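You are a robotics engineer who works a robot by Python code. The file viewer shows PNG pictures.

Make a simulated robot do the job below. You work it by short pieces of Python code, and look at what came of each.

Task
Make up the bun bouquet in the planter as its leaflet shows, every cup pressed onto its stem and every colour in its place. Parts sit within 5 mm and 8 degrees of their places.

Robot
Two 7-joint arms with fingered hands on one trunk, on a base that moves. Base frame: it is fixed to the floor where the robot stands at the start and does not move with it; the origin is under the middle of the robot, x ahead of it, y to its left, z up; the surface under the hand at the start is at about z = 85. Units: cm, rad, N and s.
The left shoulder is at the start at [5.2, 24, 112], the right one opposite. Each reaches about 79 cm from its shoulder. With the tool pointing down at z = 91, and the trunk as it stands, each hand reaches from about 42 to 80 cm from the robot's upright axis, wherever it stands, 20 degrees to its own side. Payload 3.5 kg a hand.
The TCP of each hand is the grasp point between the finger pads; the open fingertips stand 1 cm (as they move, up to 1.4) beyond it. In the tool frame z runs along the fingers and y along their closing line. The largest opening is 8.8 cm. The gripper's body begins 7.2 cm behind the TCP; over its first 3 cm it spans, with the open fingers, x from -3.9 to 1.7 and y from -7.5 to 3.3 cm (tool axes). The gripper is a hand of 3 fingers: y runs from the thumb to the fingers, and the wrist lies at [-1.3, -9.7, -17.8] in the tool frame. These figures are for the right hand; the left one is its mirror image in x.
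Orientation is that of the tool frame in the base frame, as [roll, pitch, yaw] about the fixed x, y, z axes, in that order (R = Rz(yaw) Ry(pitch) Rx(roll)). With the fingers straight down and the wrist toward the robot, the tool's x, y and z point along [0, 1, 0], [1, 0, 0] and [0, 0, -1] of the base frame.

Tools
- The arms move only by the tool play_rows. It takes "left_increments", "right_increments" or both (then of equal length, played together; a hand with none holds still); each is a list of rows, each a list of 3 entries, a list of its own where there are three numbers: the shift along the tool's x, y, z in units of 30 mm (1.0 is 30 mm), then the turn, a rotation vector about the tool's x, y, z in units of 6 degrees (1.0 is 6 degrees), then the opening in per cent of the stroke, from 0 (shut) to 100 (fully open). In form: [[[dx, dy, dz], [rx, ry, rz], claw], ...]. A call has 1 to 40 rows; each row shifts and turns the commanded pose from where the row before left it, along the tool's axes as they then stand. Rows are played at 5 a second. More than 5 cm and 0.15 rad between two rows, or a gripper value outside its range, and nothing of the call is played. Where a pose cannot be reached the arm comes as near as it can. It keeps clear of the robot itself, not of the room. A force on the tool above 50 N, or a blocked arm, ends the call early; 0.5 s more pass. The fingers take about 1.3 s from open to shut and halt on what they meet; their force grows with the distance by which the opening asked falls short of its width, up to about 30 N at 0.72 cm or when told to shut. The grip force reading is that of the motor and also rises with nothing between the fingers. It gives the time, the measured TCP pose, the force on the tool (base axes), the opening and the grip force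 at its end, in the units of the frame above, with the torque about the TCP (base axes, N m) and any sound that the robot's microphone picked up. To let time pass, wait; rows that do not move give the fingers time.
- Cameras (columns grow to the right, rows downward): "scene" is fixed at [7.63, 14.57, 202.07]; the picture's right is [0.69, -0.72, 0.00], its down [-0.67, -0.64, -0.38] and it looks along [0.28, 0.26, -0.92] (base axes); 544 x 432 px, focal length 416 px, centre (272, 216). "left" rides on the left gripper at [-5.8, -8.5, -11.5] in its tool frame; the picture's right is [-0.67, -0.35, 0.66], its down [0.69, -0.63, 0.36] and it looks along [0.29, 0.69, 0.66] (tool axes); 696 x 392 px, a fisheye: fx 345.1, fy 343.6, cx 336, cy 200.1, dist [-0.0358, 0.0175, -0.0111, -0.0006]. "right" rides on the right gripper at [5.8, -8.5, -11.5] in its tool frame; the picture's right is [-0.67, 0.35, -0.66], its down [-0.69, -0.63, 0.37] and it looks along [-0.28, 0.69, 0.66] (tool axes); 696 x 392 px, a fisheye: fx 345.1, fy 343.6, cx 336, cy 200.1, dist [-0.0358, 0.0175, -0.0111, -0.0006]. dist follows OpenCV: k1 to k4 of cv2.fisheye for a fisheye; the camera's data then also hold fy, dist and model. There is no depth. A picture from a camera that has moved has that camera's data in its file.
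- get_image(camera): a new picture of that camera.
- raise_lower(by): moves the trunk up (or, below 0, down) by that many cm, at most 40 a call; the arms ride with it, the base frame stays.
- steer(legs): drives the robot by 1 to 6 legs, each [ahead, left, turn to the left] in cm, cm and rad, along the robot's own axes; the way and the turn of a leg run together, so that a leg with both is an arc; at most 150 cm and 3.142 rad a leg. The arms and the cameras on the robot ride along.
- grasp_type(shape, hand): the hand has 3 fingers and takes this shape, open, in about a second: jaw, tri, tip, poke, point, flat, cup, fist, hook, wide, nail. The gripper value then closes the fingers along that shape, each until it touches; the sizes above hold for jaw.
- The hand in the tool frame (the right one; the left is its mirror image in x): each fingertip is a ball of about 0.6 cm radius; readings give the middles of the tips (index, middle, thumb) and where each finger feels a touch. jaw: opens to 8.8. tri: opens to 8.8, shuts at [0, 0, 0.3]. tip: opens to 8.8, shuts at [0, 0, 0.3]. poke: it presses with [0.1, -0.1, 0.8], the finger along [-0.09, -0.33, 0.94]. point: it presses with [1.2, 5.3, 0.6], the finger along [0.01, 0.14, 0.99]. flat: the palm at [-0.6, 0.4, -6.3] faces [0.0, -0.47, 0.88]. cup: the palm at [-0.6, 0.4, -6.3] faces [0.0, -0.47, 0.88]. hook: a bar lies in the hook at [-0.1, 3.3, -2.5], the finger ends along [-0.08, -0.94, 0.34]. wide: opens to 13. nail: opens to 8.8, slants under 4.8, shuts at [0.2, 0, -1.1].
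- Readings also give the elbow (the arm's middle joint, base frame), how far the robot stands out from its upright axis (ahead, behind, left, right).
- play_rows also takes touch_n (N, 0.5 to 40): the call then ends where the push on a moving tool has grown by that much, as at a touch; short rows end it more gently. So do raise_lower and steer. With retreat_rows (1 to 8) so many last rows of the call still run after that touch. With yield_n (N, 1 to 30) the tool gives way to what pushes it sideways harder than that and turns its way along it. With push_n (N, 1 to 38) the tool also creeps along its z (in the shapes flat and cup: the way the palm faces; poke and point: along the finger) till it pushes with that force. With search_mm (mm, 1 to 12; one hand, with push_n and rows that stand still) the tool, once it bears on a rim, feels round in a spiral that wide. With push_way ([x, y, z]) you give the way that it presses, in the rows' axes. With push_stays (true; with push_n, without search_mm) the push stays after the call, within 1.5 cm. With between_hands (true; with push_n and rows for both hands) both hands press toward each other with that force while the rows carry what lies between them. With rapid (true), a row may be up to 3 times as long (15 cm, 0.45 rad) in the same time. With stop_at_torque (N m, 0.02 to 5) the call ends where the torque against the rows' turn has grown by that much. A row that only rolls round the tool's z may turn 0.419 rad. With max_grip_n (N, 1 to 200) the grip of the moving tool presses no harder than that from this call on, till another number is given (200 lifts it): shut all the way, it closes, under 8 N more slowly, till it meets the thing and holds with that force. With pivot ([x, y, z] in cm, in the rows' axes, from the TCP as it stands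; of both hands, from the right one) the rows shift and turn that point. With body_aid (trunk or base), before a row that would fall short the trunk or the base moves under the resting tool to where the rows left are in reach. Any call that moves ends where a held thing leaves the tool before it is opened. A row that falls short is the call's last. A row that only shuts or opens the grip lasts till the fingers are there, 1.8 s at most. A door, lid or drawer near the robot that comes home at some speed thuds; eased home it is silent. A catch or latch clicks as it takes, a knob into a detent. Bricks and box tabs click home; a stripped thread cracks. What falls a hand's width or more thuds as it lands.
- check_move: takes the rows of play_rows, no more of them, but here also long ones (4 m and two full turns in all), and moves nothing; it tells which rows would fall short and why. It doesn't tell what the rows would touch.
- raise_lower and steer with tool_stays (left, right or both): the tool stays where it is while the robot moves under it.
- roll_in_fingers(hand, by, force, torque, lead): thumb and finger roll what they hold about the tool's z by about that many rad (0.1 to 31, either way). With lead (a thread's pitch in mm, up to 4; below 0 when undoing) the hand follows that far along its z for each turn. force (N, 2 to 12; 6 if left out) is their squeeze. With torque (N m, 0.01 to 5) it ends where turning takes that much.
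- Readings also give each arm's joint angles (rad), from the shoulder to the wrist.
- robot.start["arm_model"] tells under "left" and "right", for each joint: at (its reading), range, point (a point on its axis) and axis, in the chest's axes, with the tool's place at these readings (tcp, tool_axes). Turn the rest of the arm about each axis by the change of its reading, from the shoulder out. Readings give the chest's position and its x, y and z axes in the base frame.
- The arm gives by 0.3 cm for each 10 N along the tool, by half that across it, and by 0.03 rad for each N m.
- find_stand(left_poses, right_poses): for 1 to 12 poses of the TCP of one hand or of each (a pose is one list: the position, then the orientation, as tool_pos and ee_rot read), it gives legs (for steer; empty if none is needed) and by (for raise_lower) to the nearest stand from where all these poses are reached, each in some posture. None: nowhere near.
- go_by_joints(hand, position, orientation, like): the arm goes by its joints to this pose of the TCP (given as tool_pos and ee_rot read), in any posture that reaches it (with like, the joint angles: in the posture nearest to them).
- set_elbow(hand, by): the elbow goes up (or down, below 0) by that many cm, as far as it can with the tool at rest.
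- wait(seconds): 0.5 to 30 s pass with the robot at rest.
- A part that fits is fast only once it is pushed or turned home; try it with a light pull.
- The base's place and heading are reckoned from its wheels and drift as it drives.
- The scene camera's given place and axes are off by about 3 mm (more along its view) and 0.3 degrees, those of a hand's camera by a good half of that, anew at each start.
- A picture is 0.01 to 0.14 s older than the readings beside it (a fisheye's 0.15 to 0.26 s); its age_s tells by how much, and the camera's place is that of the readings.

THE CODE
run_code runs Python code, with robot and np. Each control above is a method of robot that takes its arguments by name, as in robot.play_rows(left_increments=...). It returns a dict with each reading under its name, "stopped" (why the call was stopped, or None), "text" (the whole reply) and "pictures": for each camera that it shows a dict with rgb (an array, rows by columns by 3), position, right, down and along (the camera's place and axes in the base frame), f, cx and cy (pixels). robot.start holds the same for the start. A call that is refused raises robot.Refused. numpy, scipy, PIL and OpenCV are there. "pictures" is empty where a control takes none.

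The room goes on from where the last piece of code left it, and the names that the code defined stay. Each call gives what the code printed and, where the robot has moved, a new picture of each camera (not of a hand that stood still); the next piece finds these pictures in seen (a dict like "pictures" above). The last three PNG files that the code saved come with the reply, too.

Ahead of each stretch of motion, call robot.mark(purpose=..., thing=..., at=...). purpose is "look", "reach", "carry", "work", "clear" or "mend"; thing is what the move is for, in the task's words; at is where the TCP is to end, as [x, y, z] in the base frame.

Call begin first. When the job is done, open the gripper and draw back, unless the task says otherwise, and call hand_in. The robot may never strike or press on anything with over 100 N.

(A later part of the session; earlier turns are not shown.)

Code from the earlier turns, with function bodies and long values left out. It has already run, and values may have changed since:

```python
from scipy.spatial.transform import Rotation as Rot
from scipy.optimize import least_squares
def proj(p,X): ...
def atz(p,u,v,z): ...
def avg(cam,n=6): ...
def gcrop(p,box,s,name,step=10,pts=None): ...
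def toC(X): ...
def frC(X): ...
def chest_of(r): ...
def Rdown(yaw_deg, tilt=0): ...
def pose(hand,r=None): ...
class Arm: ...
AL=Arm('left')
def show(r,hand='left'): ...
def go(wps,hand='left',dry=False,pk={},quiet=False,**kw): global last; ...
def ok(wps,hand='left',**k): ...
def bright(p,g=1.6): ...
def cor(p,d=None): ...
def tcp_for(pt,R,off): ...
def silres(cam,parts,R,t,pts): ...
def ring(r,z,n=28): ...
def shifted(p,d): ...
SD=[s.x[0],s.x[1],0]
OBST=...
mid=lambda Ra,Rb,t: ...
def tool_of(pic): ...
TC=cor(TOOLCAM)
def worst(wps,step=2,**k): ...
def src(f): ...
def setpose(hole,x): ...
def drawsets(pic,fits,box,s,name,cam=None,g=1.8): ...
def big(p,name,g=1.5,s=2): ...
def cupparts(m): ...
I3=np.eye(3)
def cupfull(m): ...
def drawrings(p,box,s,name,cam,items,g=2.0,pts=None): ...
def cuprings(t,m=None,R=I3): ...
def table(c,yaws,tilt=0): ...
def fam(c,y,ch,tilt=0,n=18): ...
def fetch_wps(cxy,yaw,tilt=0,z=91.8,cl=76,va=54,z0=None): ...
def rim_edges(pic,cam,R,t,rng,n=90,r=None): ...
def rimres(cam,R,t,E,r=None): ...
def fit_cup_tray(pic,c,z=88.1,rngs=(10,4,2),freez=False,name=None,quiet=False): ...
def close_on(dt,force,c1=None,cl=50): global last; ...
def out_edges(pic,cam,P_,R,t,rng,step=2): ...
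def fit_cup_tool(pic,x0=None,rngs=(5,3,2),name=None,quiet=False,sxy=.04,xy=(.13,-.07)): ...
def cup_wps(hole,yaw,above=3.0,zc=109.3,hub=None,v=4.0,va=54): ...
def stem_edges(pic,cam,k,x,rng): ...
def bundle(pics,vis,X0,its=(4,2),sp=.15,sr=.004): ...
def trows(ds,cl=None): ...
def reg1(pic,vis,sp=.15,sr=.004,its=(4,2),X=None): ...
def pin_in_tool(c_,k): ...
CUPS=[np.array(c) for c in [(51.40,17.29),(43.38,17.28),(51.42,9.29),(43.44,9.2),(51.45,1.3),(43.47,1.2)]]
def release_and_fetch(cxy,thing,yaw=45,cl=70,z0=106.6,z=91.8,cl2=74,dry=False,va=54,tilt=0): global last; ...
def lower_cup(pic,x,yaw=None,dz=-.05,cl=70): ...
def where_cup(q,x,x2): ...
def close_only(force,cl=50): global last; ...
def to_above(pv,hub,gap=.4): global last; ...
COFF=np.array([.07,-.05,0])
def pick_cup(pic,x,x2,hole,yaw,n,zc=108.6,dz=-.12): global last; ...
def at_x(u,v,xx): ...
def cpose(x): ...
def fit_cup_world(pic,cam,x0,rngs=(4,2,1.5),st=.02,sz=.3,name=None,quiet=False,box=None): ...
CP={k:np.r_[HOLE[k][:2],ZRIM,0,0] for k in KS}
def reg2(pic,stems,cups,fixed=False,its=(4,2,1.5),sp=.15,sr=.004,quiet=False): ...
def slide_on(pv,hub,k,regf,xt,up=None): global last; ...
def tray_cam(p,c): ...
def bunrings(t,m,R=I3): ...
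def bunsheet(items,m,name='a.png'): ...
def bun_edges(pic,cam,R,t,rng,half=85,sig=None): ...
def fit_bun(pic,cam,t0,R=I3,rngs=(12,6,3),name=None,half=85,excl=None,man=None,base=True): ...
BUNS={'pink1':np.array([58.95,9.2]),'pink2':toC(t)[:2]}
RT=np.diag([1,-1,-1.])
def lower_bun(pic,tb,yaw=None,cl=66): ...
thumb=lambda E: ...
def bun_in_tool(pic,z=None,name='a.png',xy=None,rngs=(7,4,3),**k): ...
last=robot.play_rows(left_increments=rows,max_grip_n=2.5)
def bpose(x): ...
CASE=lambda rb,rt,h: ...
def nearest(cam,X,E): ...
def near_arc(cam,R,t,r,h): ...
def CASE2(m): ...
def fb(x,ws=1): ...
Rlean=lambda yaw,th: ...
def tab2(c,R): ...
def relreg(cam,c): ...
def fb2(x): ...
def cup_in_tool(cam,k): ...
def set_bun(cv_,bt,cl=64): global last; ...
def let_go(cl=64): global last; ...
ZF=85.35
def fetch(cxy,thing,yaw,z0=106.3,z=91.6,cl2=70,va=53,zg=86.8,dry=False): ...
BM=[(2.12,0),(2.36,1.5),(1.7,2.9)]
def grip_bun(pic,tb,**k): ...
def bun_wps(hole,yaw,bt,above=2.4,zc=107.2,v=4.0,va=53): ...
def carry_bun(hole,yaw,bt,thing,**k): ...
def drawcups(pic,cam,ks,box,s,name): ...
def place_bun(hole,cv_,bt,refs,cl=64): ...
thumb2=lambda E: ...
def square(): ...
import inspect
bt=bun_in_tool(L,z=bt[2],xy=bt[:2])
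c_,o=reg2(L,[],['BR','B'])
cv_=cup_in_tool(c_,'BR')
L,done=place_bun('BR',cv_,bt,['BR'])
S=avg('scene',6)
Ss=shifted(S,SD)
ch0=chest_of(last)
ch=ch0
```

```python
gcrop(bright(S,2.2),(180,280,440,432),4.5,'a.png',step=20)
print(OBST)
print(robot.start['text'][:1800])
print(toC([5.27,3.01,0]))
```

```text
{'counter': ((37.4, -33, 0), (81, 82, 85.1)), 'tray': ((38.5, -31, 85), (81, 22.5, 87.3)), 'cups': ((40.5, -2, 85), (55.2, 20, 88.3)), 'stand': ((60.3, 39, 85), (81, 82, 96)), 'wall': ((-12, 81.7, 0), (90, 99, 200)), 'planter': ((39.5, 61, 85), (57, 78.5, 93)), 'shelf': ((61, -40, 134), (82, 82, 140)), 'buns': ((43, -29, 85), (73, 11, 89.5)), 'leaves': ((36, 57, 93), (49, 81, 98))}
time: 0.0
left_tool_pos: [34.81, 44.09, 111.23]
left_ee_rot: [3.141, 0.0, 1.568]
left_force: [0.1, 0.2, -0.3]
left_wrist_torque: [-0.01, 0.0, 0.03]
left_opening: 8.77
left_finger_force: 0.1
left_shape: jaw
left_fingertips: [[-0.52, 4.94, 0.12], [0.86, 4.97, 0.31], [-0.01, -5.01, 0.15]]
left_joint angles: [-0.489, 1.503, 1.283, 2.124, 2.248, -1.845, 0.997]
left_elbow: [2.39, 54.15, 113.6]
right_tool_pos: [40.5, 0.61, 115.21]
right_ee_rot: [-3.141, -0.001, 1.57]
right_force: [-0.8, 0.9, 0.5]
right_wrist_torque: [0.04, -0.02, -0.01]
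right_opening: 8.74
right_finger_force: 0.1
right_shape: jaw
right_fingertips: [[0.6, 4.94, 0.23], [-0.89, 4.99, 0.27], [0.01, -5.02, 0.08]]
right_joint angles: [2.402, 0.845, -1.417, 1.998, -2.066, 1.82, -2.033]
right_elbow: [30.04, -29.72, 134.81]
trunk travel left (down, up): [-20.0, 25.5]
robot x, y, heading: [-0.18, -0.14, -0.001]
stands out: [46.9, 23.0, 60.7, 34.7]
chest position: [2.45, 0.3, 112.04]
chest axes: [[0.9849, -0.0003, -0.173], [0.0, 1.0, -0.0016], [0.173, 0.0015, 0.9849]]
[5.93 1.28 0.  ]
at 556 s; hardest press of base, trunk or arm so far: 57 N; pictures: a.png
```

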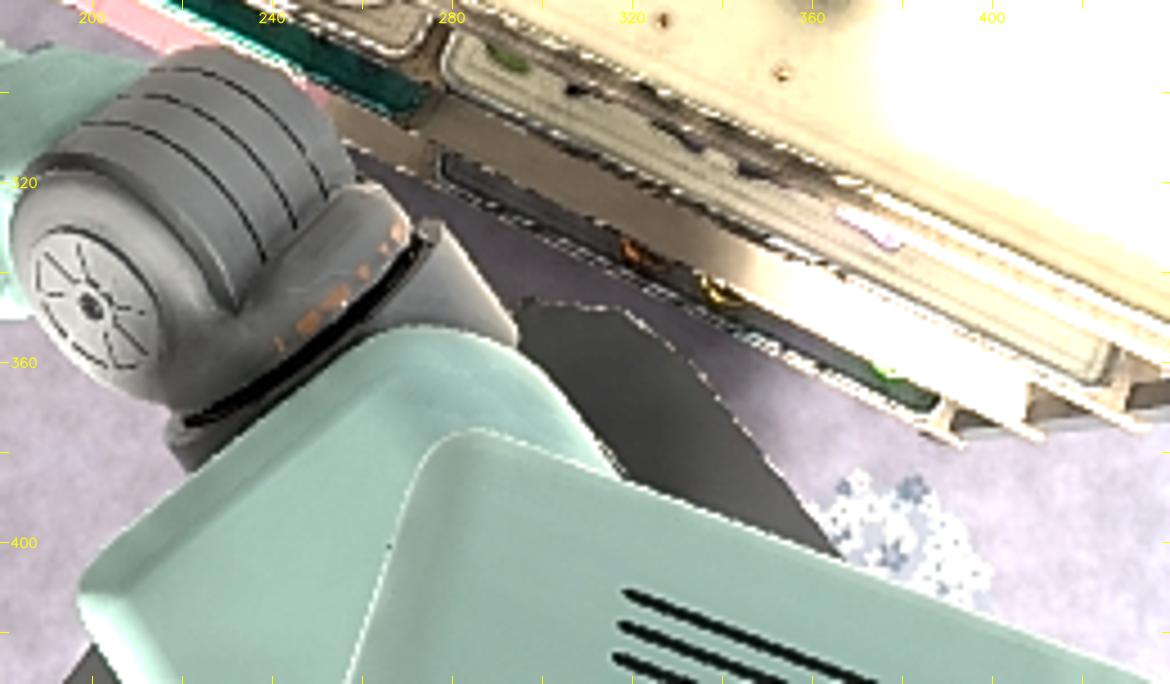

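```python
def relch(r):
    x,y,h=r['robot x, y, heading']; c=np.array(r['chest position']); A=np.array(r['chest axes'])
    d=c[:2]-[x,y]; return np.array([d[0]*np.cos(h)+d[1]*np.sin(h),c[2],np.arcsin(-A[0][2])]),r['trunk travel left (down, up)'],r['time']
for k,v in list(globals().items()):
    if isinstance(v,dict) and 'chest position' in v and 'robot x, y, heading' in v: print(k,relch(v))
    if isinstance(v,tuple) and len(v)==2 and all(isinstance(u,np.ndarray) for u in v) and v[0].shape==(3,) and v[1].shape==(3,3) and v[0][2]>105 and abs(v[0][0])<12: print(k,v[0],v[1][:,0])
print(relch(robot.start))
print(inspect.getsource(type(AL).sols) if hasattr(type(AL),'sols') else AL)
```

```text
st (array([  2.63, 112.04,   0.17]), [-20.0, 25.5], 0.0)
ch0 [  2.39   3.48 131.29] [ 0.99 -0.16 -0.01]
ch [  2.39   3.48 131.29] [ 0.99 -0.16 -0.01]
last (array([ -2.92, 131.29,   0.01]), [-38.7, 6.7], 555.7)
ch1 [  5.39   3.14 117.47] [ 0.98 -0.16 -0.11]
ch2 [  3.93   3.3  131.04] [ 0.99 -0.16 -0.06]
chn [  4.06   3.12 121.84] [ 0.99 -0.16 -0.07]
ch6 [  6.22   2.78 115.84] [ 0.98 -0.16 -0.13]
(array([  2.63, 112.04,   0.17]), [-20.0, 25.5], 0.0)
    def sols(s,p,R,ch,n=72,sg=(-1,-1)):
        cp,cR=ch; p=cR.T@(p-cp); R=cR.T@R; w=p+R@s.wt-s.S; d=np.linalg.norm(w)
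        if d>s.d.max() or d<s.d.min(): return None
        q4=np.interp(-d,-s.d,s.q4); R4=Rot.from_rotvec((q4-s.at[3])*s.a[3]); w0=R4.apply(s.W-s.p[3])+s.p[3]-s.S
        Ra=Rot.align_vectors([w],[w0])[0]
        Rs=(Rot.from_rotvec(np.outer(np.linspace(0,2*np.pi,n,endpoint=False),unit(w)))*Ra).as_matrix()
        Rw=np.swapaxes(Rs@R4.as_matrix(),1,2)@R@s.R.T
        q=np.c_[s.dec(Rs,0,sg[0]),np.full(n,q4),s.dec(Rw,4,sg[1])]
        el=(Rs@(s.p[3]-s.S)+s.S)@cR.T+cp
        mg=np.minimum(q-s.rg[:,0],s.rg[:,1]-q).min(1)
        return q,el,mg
at 556 s; hardest press of base, trunk or arm so far: 57 N; pictures: none, as the robot has not moved
```

```python
def chest_at(z):
    zs=[112.04,115.84,117.47,121.84,131.29]; x=np.interp(z,zs,[2.63,.97,.10,-1.21,-2.92]); pt=np.interp(z,zs,[.173,.13,.112,.072,.014])
    h=-.158; Rz=Rot.from_euler('z',h).as_matrix()
    return np.array([5.27,3.01,0])+Rz@[x,0,z],Rz@Rot.from_euler('y',pt).as_matrix()
def dist(c,R,ch):
    cp,cR=ch; p=cR.T@(frC(c)-cp); return np.linalg.norm(p+cR.T@R@AL.wt-AL.S)
print('dmax',AL.d.max())
OB0=dict(OBST)
OBST['cups']=((40.5,-2,85),(55.2,20,87.4)); OBST['cup4']=((48.5,-1.6,85),(54.2,4.2,88.3)); OBST['buns']=((61,-29,85),(73,-13,88.6))
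OBST['bouquet']=((40.2,61.2,93),(57.2,78.5,104))
for z in (131.3,125,122,120,118,116):
    ch=chest_at(z)
    print('---',z,'d white %.1f purple3 %.1f B %.1f C %.1f'%(dist(np.r_[BUNS['white'],86.8],Rdown(-30),ch),dist(np.r_[BUNS['purple3'],86.8],Rdown(-35),ch),dist(np.r_[CP['B'][:2],107.5],Rdown(25),ch),dist(np.r_[CP['C'][:2],110],Rdown(40),ch)))
    print('white',table(np.r_[BUNS['white'],86.8],[-60,-45,-35,-20,-10,0,10]))
    print('purp3',table(np.r_[BUNS['purple3'],86.8],[-70,-60,-45,-35,-20,-10,0]))
    print('B',table(np.r_[CP['B'][:2],103],[10,25,40,55]),'|',table(np.r_[CP['B'][:2],107.5],[10,25,40,55]))
    print('C',table(np.r_[CP['C'][:2],106],[10,25,40,55,70]),'|',table(np.r_[CP['C'][:2],110.5],[10,25,40,55,70]))
    print('cup',table(np.r_[CUPS[4][:2],87.9],[-15,0,15,30,45]))
ch=ch0
```

```text
dmax 59.373666743199664
--- 131.3 d white 62.6 purple3 64.2 B 54.1 C 48.5
white -60:-- -45:-- -35:-- -20:-- -10:-- 0:-- 10:--
purp3 -70:-- -60:-- -45:-- -35:-- -20:-- -10:-- 0:--
B 10:0.74/7 25:0.93/10 40:1.04/9 55:1.09/9 | 10:0.82/7 25:0.99/10 40:1.10/10 55:1.14/9
C 10:0.96/8 25:1.03/11 40:1.07/10 55:1.06/9 70:1.04/8 | 10:0.91/8 25:0.96/11 40:0.97/10 55:0.94/9 70:0.98/8
cup -15:0.70/8 0:0.73/8 15:0.79/9 30:0.64/11 45:0.48/11
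--- 125 d white 59.0 purple3 60.7 B 53.5 C 48.3
white -60:-- -45:-- -35:0.36/13 -20:0.35/12 -10:-- 0:-- 10:--
purp3 -70:-- -60:-- -45:-- -35:-- -20:-- -10:-- 0:--
B 10:0.85/7 25:1.02/7 40:1.12/7 55:1.11/8 | 10:0.87/7 25:1.04/10 40:1.05/9 55:1.01/8
C 10:0.87/8 25:0.92/9 40:0.93/9 55:0.89/9 70:0.90/8 | 10:0.78/8 25:0.80/11 40:0.82/9 55:0.83/8 70:0.89/7
cup -15:0.49/7 0:0.52/6 15:0.58/6 30:0.47/6 45:0.31/6
--- 122 d white 57.4 purple3 59.2 B 53.6 C 48.5
white -60:0.36/13 -45:0.59/13 -35:0.65/12 -20:0.65/12 -10:0.58/13 0:0.45/13 10:--
purp3 -70:-- -60:-- -45:0.28/13 -35:0.31/13 -20:-- -10:-- 0:--
B 10:0.87/7 25:1.04/6 40:1.07/6 55:1.04/7 | 10:0.87/7 25:0.99/9 40:0.98/9 55:0.98/8
C 10:0.80/8 25:0.84/8 40:0.84/8 55:0.85/8 70:0.89/8 | 10:0.75/8 25:0.77/10 40:0.80/10 55:0.83/9 70:0.89/8
cup -15:0.40/4 0:0.43/4 15:0.50/4 30:0.41/3 45:0.25/5
--- 120 d white 56.2 purple3 58.0 B 53.7 C 48.8
white -60:0.59/12 -45:0.75/10 -35:0.79/10 -20:0.78/10 -10:0.74/10 0:0.64/12 10:0.48/13
purp3 -70:-- -60:0.43/13 -45:0.56/13 -35:0.57/13 -20:0.47/13 -10:0.19/13 0:--
B 10:0.87/6 25:1.03/6 40:1.04/6 55:0.99/6 | 10:0.85/7 25:0.95/8 40:0.93/8 55:0.93/8
C 10:0.75/7 25:0.79/7 40:0.80/7 55:0.81/7 70:0.87/7 | 10:0.78/8 25:0.80/9 40:0.79/9 55:0.84/9 70:0.90/8
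cup -15:0.34/2 0:0.37/2 15:0.44/2 30:0.33/3 45:0.31/5
--- 118 d white 55.1 purple3 57.0 B 53.9 C 49.1
white -60:0.74/9 -45:0.86/8 -35:0.90/7 -20:0.90/8 -10:0.85/8 0:0.78/9 10:0.65/11
purp3 -70:0.48/13 -60:0.62/11 -45:0.71/10 -35:0.68/10 -20:0.60/11 -10:0.52/13 0:0.20/13
B 10:0.87/5 25:1.00/5 40:0.99/5 55:0.95/6 | 10:0.83/7 25:0.91/8 40:0.89/7 55:0.93/8
C 10:0.76/7 25:0.77/7 40:0.78/7 55:0.79/7 70:0.87/7 | 10:0.86/8 25:0.85/8 40:0.85/8 55:0.86/8 70:0.91/8
cup -15:0.28/1 0:0.32/0 15:0.38/-0 30:0.23/3 45:0.32/4
--- 116 d white 53.7 purple3 55.6 B 54.1 C 49.6
white -60:0.88/6 -45:0.99/5 -35:1.02/5 -20:0.99/5 -10:0.95/6 0:0.89/6 10:0.81/8
purp3 -70:0.69/9 -60:0.79/8 -45:0.79/8 -35:0.76/8 -20:0.69/8 -10:0.62/10 0:0.53/11
B 10:0.86/5 25:0.96/5 40:0.94/5 55:0.92/5 | 10:0.80/7 25:0.87/7 40:0.85/7 55:0.91/7
C 10:0.78/6 25:0.81/6 40:0.80/6 55:0.80/6 70:0.86/6 | 10:0.92/8 25:0.93/8 40:0.93/8 55:0.92/8 70:0.94/8
cup -15:0.22/-1 0:0.25/-2 15:0.30/-1 30:0.18/3 45:0.34/4
at 556 s; hardest press of base, trunk or arm so far: 57 N; pictures: none, as the robot has not moved
```

```python
BUNS['white']=np.array([70.5,-16.05])
p,R=pose('left'); c=toC(p); Rg=Rdown(-20); h=tcp_for(np.r_[BUNS['white'],102.7],Rg,COFF)-[.4,-.1,0]
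wp=[(c+[0,0,1.3],R,None,1.1),(np.r_[c[:2],106.4],R,None,2.2),([51,55,106.9],mid(R,Rg,.1),None,4),([53,26,105.6],mid(R,Rg,.5),70,4.4),(h+[-2.2,3.5,.4],Rg,70,4.2),(h,Rg,70,2)]
ob=OBST.pop('bouquet'); worst(wp,blend=1.4); print(ok(wp,blend=1.4), dist(h,Rg,ch0))
```

```text
worst-case clearance 2.8 fore-shelf at [ 66.37  -8.53 103.36]
(True, 25) 57.24278280063053
at 556 s; hardest press of base, trunk or arm so far: 57 N; pictures: scene
```

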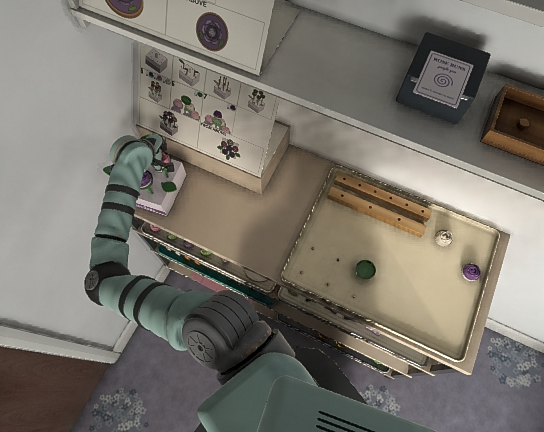

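```python
robot.mark(purpose='reach',thing='white bun',at=[float(v) for v in frC(np.r_[BUNS['white'],86.8])])
r=go(wp,pk=dict(blend=1.4))
if r is not None and not r['stopped'] and abs(toC(pose('left')[0])[2]-102.7)<.6:
    last=robot.raise_lower(by=-10.8); show(last); print(relch(last))
ch=chest_of(last)
L=avg('left',8); L161=L
u,v=proj(cor(L),frC(np.r_[BUNS['white'],ZF+1.6])).astype(int)
drawrings(L,(u-70,max(v-65,0),u+70,min(v+65,392)),7,'a.png',cor(L),bunrings(frC(np.r_[BUNS['white'],ZF]),BM,I3),1.0)
S=avg('scene',4); gcrop(bright(S,1.3),(95,125,205,225),9,'b.png')
```

```text
t 561.7 stopped: None | C [ 69.96 -16.06 103.01] yaw -20.2 z [-0. -0. -1.] F [-0.63 -0.01 -0.7 ] T [-0.   -0.01 -0.02] open 6.17 grip 0.0
   q [ 1.04  0.35 -0.64  0.99  0.83 -1.42  1.15] elbow [ 45.21  12.2  119.  ] tips [[-0.5, 3.72, 0.42], [0.89, 3.59, 0.22], [0.04, -3.72, 0.14]]
   > left joints allow a turn about the tool's z of: [1.047, -0.698]
   > hardest press of base, trunk or arm so far: 57 N
   > stops so far: 1
t 563.6 stopped: None | C [ 70.03 -15.95  92.34] yaw -20.2 z [-0. -0. -1.] F [ 0.07 -0.13 -0.8 ] T [-0.02  0.01  0.02] open 6.17 grip 0.1
   q [ 0.94  0.18 -0.23  1.17  0.58 -1.62  1.01] elbow [ 42.53   9.7  102.96] tips [[-0.5, 3.72, 0.42], [0.89, 3.59, 0.22], [0.04, -3.72, 0.14]]
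   > hardest press of base, trunk or arm so far: 57 N
   > stops so far: 1
(array([ -0.46, 120.43,   0.09]), [-27.9, 17.5], 563.6)
at 564 s; hardest press of base, trunk or arm so far: 57 N; pictures: scene, right, left, a.png, b.png
```

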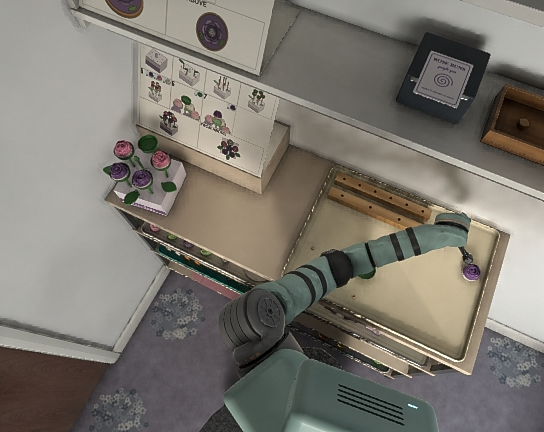

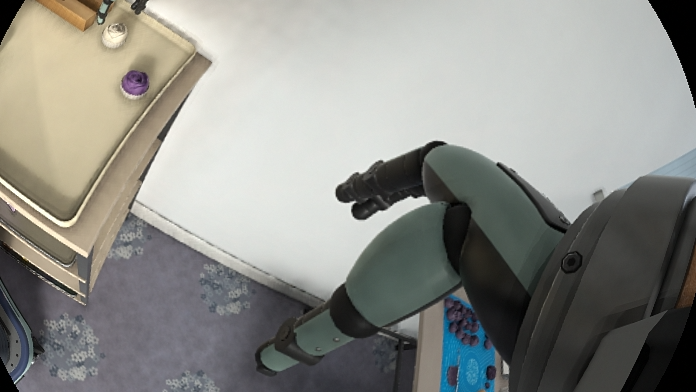

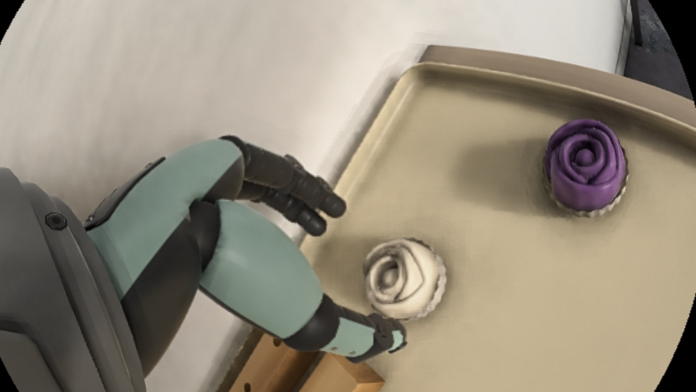

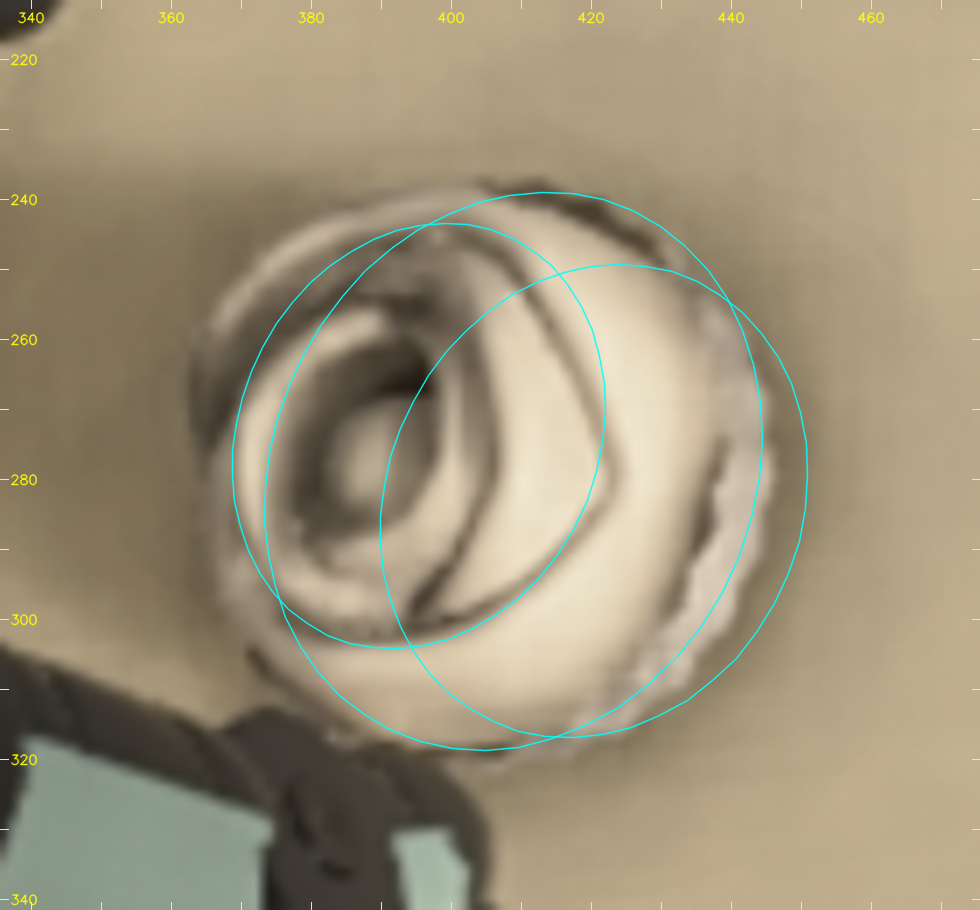

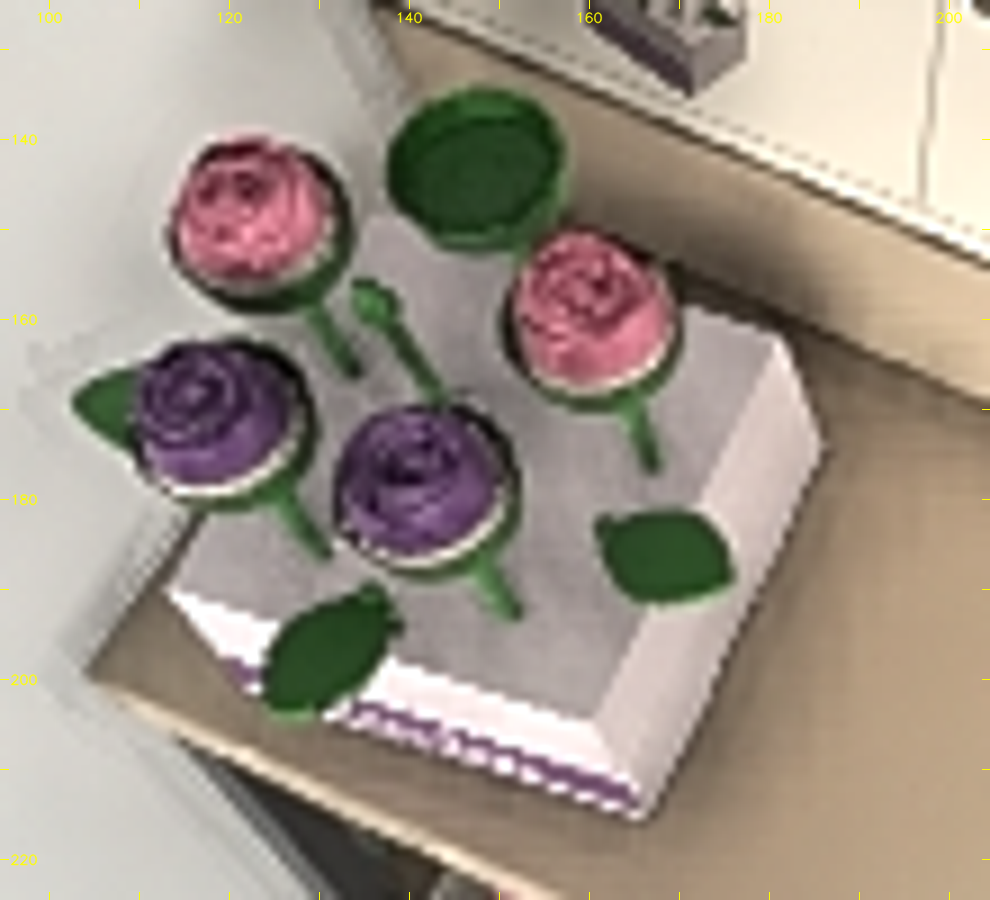

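```python
print(BM)
def fit_man(pic,cam,t0,rim,foot,R=I3,name='a.png',g=1.0,base=True):
    rim=np.array(rim,float); foot=np.array(foot,float); t=np.array(t0,float)
    s=least_squares(lambda y:np.r_[silres(cam,[ring(*BM[1],90)],R,np.r_[y,t[2]],rim),silres(cam,[ring(*BM[0],90)],R,np.r_[y,t[2]],foot)]/.8,t[:2],loss='soft_l1'); t=np.r_[s.x,t[2]]
    print('bun',toC(t) if base else t,'res',s.fun*.8)
    u,v=proj(cam,t+R[:,2]*1.6).astype(int); drawrings(pic,(max(u-70,0),max(v-65,0),min(u+70,696),min(v+65,392)),7,name,cam,bunrings(t,BM,R),g,np.r_[rim,foot])
    return t
tb=fit_man(L,cor(L),frC(np.r_[BUNS['white'],ZF]),[(412,239),(420,241.5),(428,247),(436,261),(440,276),(438.5,287),(434,299),(424,311),(371,304),(378,313)],[(444,265),(446,278),(444,290),(439,301),(431,310)])
tp3=fit_bun(L,cor(L),frC(np.r_[BUNS['purple3'],ZF]),name='b.png')
```

```text
[(2.12, 0), (2.36, 1.5), (1.7, 2.9)]
bun [ 70.73 -15.86  85.35] res [ 1.22  0.66  0.14 -1.09  0.59  0.78  1.31  1.31  2.69  2.43  1.02 -0.2  -0.83 -0.81 -0.62]
bun [ 64.11 -25.86  85.35] n 62 rms 1.25
at 564 s; hardest press of base, trunk or arm so far: 57 N; pictures: a.png, b.png
```

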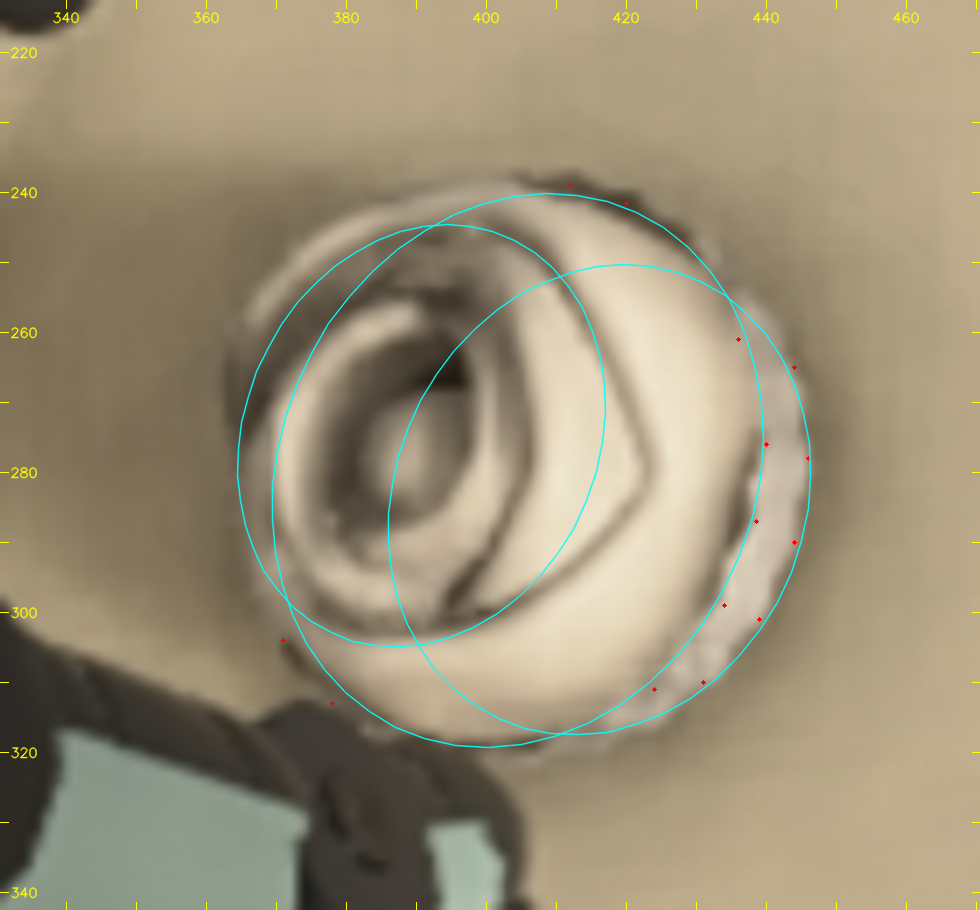

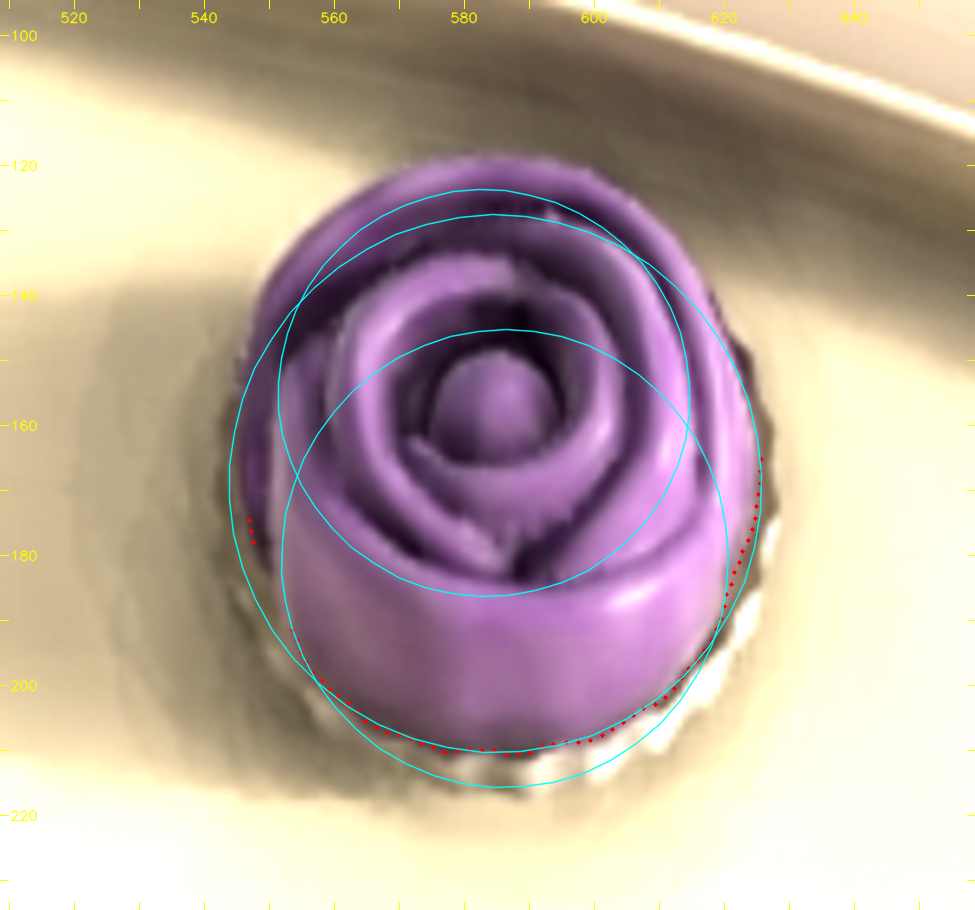

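```python
BUNS['purple3']=toC(tp3)[:2]
L=lower_bun(L,tb,cl=68); L162=L
zb=(tool_of(L)[0][2]+pose('left')[0][2])/2-ZF; print(zb)
pt_,Rt_=tool_of(L); b0=Rt_.T@(tb-pt_); print('pred',b0)
u,v=proj(TC,np.r_[b0[:2],zb]+RT[:,2]*1.6).astype(int)
drawrings(L,(u-70,v-65,u+70,v+65),7,'a.png',TC,bunrings(np.r_[b0[:2],zb],BM,RT),1.1)
```

```text
t 565.2 stopped: None | C [ 70.58 -15.99  86.66] yaw -20.2 z [-0. -0. -1.] F [ 0.57  0.13 -0.2 ] T [-0.01  0.03 -0.04] open 6.11 grip 0.0
   q [ 0.93  0.2  -0.33  1.01  0.53 -1.4   0.98] elbow [ 42.82  10.13 102.8 ] tips [[-0.44, 3.6, 0.37], [0.89, 3.59, 0.22], [0.04, -3.72, 0.14]]
   > left joints allow a turn about the tool's z of: [1.047, -0.873]
   > hardest press of base, trunk or arm so far: 57 N
   > stops so far: 1
1.2497306425862007
pred [ 0.08 -0.01  1.19]
at 565 s; hardest press of base, trunk or arm so far: 57 N; pictures: scene, left, a.png
```

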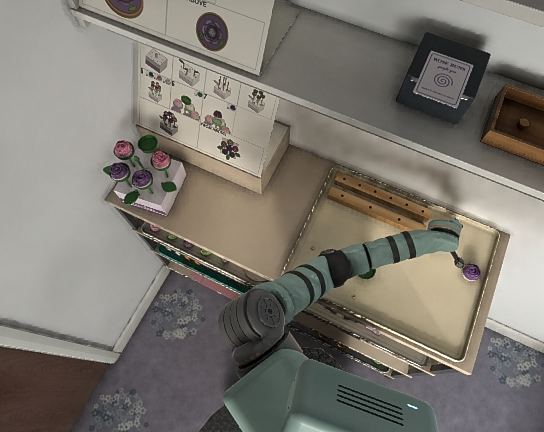

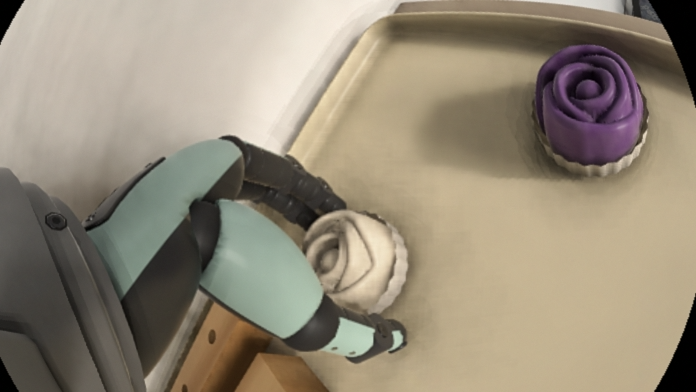

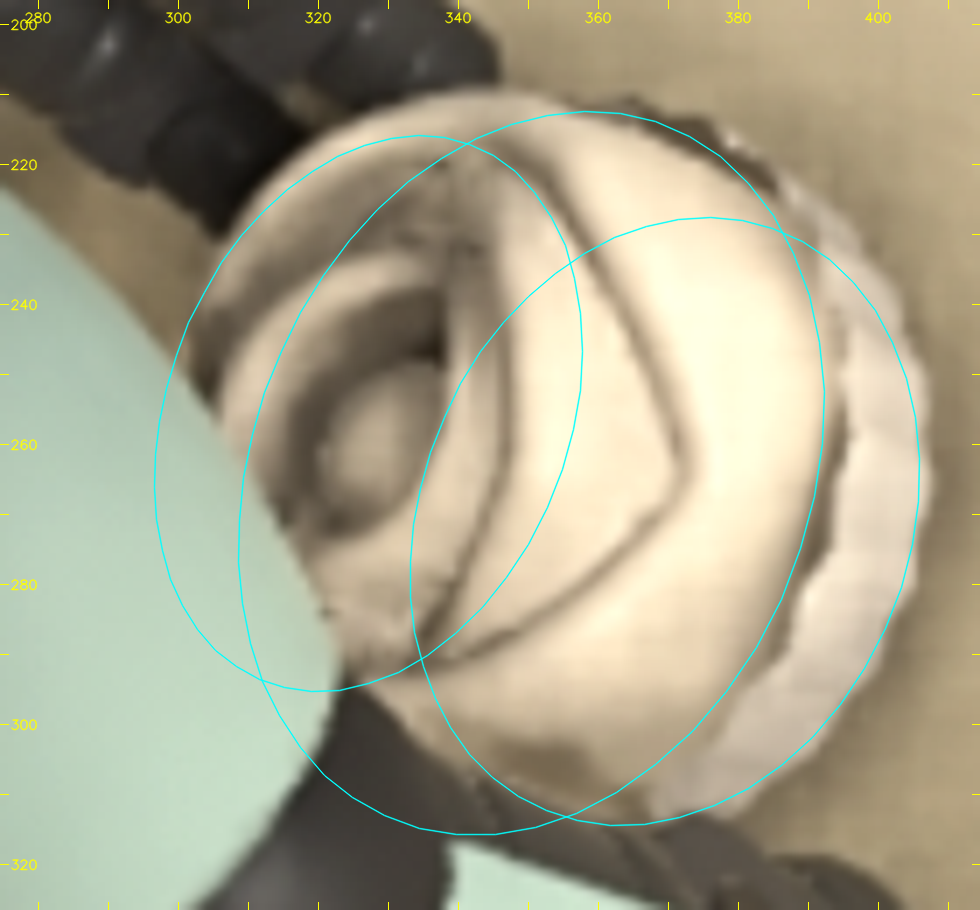

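```python
close_on([-.03,.03,-.14],3,cl=40)
L=avg('left',6); L163=L; print(square())
zb=(tool_of(L)[0][2]+pose('left')[0][2])/2-ZF; print(zb)
drawrings(L,(u-70,v-65,u+70,v+65),7,'a.png',TC,bunrings(np.r_[.1,-.1,zb],BM,RT),1.1)
```

```text
t 566.8 stopped: None | C [ 70.84 -15.96  86.81] yaw -20.2 z [-0. -0. -1.] F [-0.15 -0.48  0.9 ] T [0.01 0.02 0.03] open 4.34 grip 3.6
   q [ 0.94  0.2  -0.32  1.01  0.53 -1.4   0.98] elbow [ 43.01  10.24 102.62] tips [[-0.42, 2.79, 0.37], [0.92, 2.67, 0.41], [0.08, -2.96, 0.38]]
   > left_touch: [[-0.41, 2.37, 0.28], [0.74, 2.17, 0.31], [0.13, -2.42, 0.2]]
   > left joints allow a turn about the tool's z of: [1.047, -0.698]
   > hardest press of base, trunk or arm so far: 57 N
   > stops so far: 1
touch below tips [-0.09 -0.1  -0.18]
True
1.4626223889447658
at 567 s; hardest press of base, trunk or arm so far: 57 N; pictures: scene, left, a.png
```

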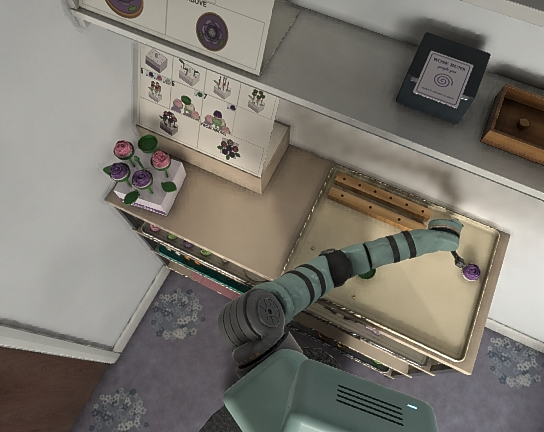

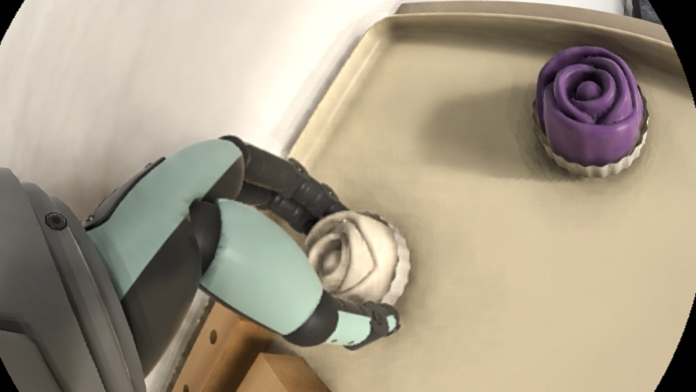

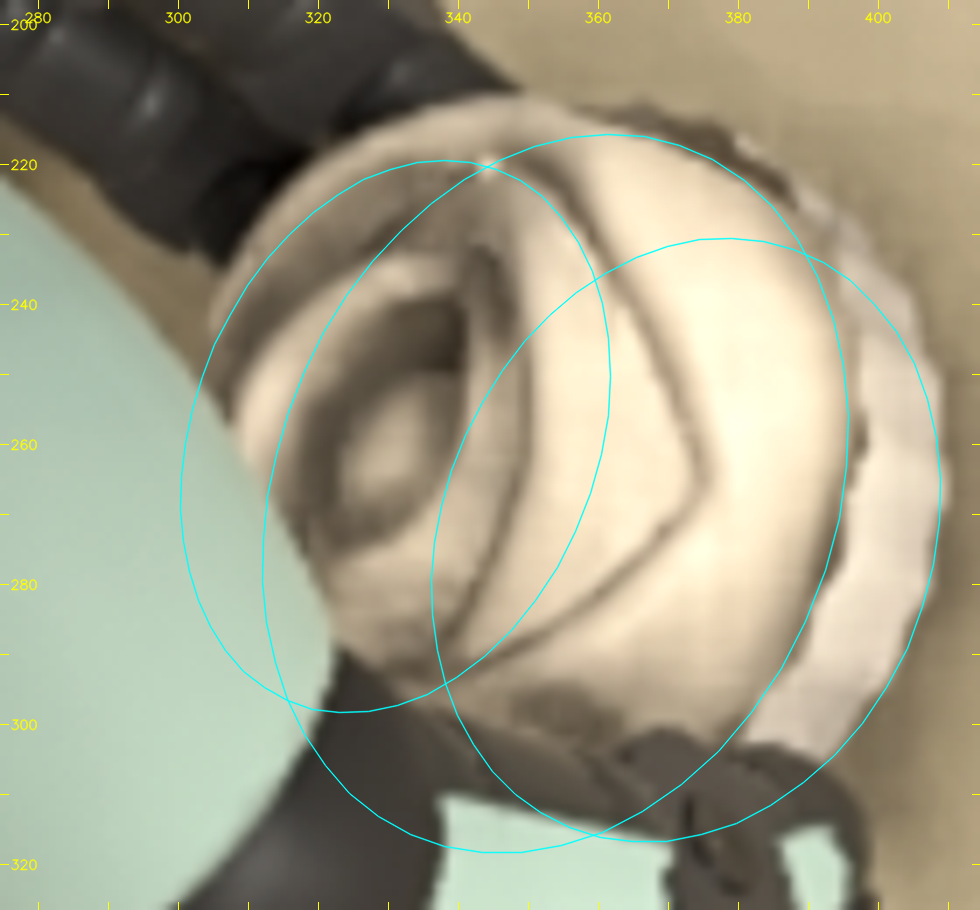

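```python
bt=np.array([.05,-.04,1.46]); hole='B'
p,R=pose('left'); c=toC(p); Ri=Rdown(25); cab=tcp_for(CP['B'][:3]+[0,0,2.4],Ri,bt); zc=107.7
wp=[(c+[0,0,2.2],R,None,1.3),(c+[-2,1.5,7],R,None,2.6),([54.5,21,104],mid(R,Ri,.5),None,4),([53,55,zc+.3],mid(R,Ri,.92),None,4),(np.r_[cab[:2]+[-.1,-1.0],zc],Ri,None,3.),(cab,Ri,None,1.5)]
worst(wp,blend=1.5); print(ok(wp,blend=1.5))
robot.mark(purpose='carry',thing='white bun to the back cup',at=[float(v) for v in frC(CP['B'][:3]+[0,0,1])])
r=go(wp,pk=dict(blend=1.5))
L=avg('left',6); L164=L
drawrings(L,(u-70,v-65,u+110,v+85),6,'a.png',TC,bunrings(bt,BM,RT),1.3)
c_,o=reg2(L,[],['B']); cv_=cup_in_tool(c_,'B'); print(o)
```

```text
worst-case clearance 3.8 elbow-tray at [ 60.02   7.36 100.08]
(True, 31)
t 573.8 stopped: None | C [ 53.99  70.68 105.74] yaw 25.2 z [ 0.01  0.   -1.  ] F [-0.06 -0.19 -0.6 ] T [-0.03  0.01 -0.02] open 4.31 grip 2.6
   q [ 0.72  1.17  1.89  1.11  0.26 -2.02 -0.32] elbow [ 42.43  40.7  114.09] tips [[-0.42, 2.79, 0.37], [0.9, 2.75, 0.32], [0.01, -2.94, 0.19]]
   > left_touch: [[-0.35, 2.38, 0.36], [0.74, 2.3, 0.28], [0.14, -2.39, 0.2]]
   > left joints allow a turn about the tool's z of: [0.524, -1.92]
   > hardest press of base, trunk or arm so far: 57 N
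   > stops so far: 1
reg n {} [57] rms 0.50 shift [0.   0.02 0.07] {'B': (array([0.27, 0.23]), array([0.36, 1.15]))}
cup rim in tool [-0.16  0.11  3.87]
{'B': array([ 54.19,  70.56, 101.97,   0.01,   0.02])}
at 574 s; hardest press of base, trunk or arm so far: 57 N; pictures: scene, left, a.png
```

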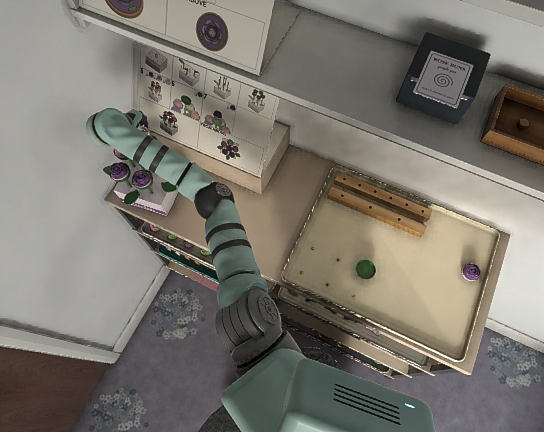

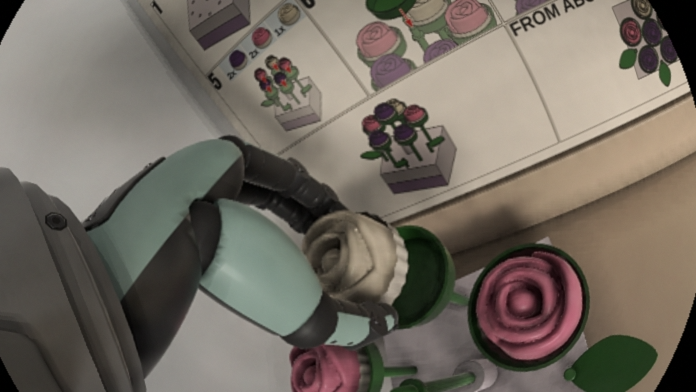

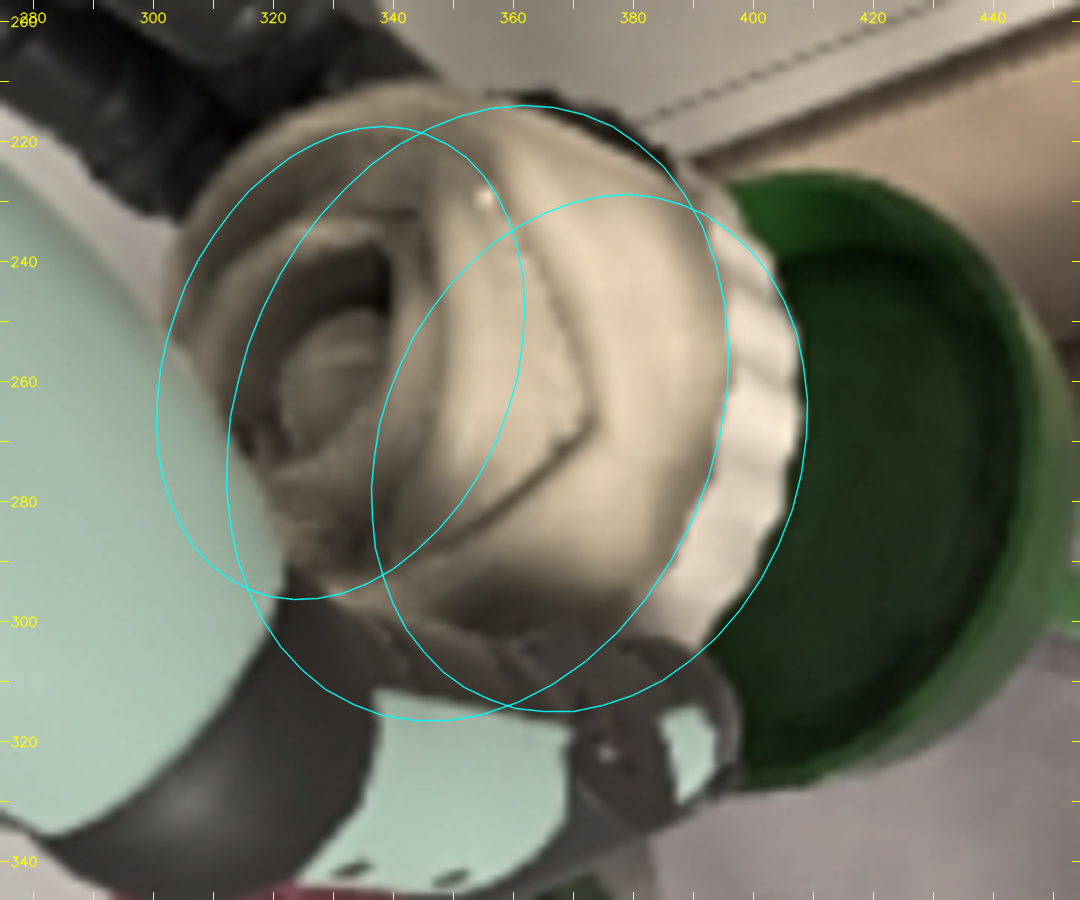

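```python
bt=np.array([.1,.02,1.46])
c_,o=reg2(L,[],['B','BR']); CP.update(o); cv_=cup_in_tool(c_,'B')
L,done=place_bun('B',cv_,bt,['B','BR']); L165=L; print(done)
```

```text
reg n {} [56, 187] rms 0.32 shift [ 0.01 -0.   -0.03] {'B': (array([0.26, 0.19]), array([0.98, 1.04])), 'BR': (array([ 0.31, -0.17]), array([ 1.37, -1.25]))}
cup rim in tool [-0.23  0.03  3.78]
move [-0.33  0.01  1.97]
reg n {} [38, 203] rms 0.25 shift [-0.12 -0.09  0.18] {'B': (array([0.26, 0.19]), array([0.98, 1.03])), 'BR': (array([ 0.31, -0.17]), array([ 1.37, -1.22]))}
cup rim in tool [0.25 0.18 1.85]
t 576.8 stopped: None | C [ 54.22  70.43 102.97] yaw 25.2 z [ 0.01  0.   -1.  ] F [-0.7   0.12  0.6 ] T [0.02 0.03 0.  ] open 4.32 grip 2.6
   q [ 0.69  1.11  1.91  1.14  0.27 -1.98 -0.35] elbow [ 41.83  40.4  112.32] tips [[-0.42, 2.79, 0.37], [0.9, 2.75, 0.32], [0.01, -2.94, 0.19]]
   > left_touch: [[-0.47, 2.44, 0.3], [0.86, 2.32, 0.34], [-0.01, -2.38, 0.31]]
   > left joints allow a turn about the tool's z of: [0.698, -1.92]
   > hardest press of base, trunk or arm so far: 57 N
   > stops so far: 1
reg n {} [33, 192] rms 0.25 shift [ 0.04 -0.    0.14] {'B': (array([0.26, 0.19]), array([0.99, 1.03])), 'BR': (array([ 0.31, -0.17]), array([ 1.37, -1.22]))}
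cup rim in tool [0.19 0.05 1.05]
t 577.9 stopped: None | C [ 54.23  70.42 102.98] yaw 25.2 z [ 0.01  0.   -1.  ] F [-0.48  0.47  0.3 ] T [0.03 0.02 0.01] open 5.58 grip 0.0
   q [ 0.69  1.11  1.91  1.14  0.27 -1.98 -0.35] elbow [ 41.83  40.4  112.32] tips [[-0.56, 3.37, 0.39], [0.92, 3.41, 0.36], [-0.01, -3.41, 0.24]]
   > left joints allow a turn about the tool's z of: [0.698, -1.92]
   > hardest press of base, trunk or arm so far: 57 N
   > stops so far: 1
True
at 578 s; hardest press of base, trunk or arm so far: 57 N; pictures: scene, left, a.png, b.png
```

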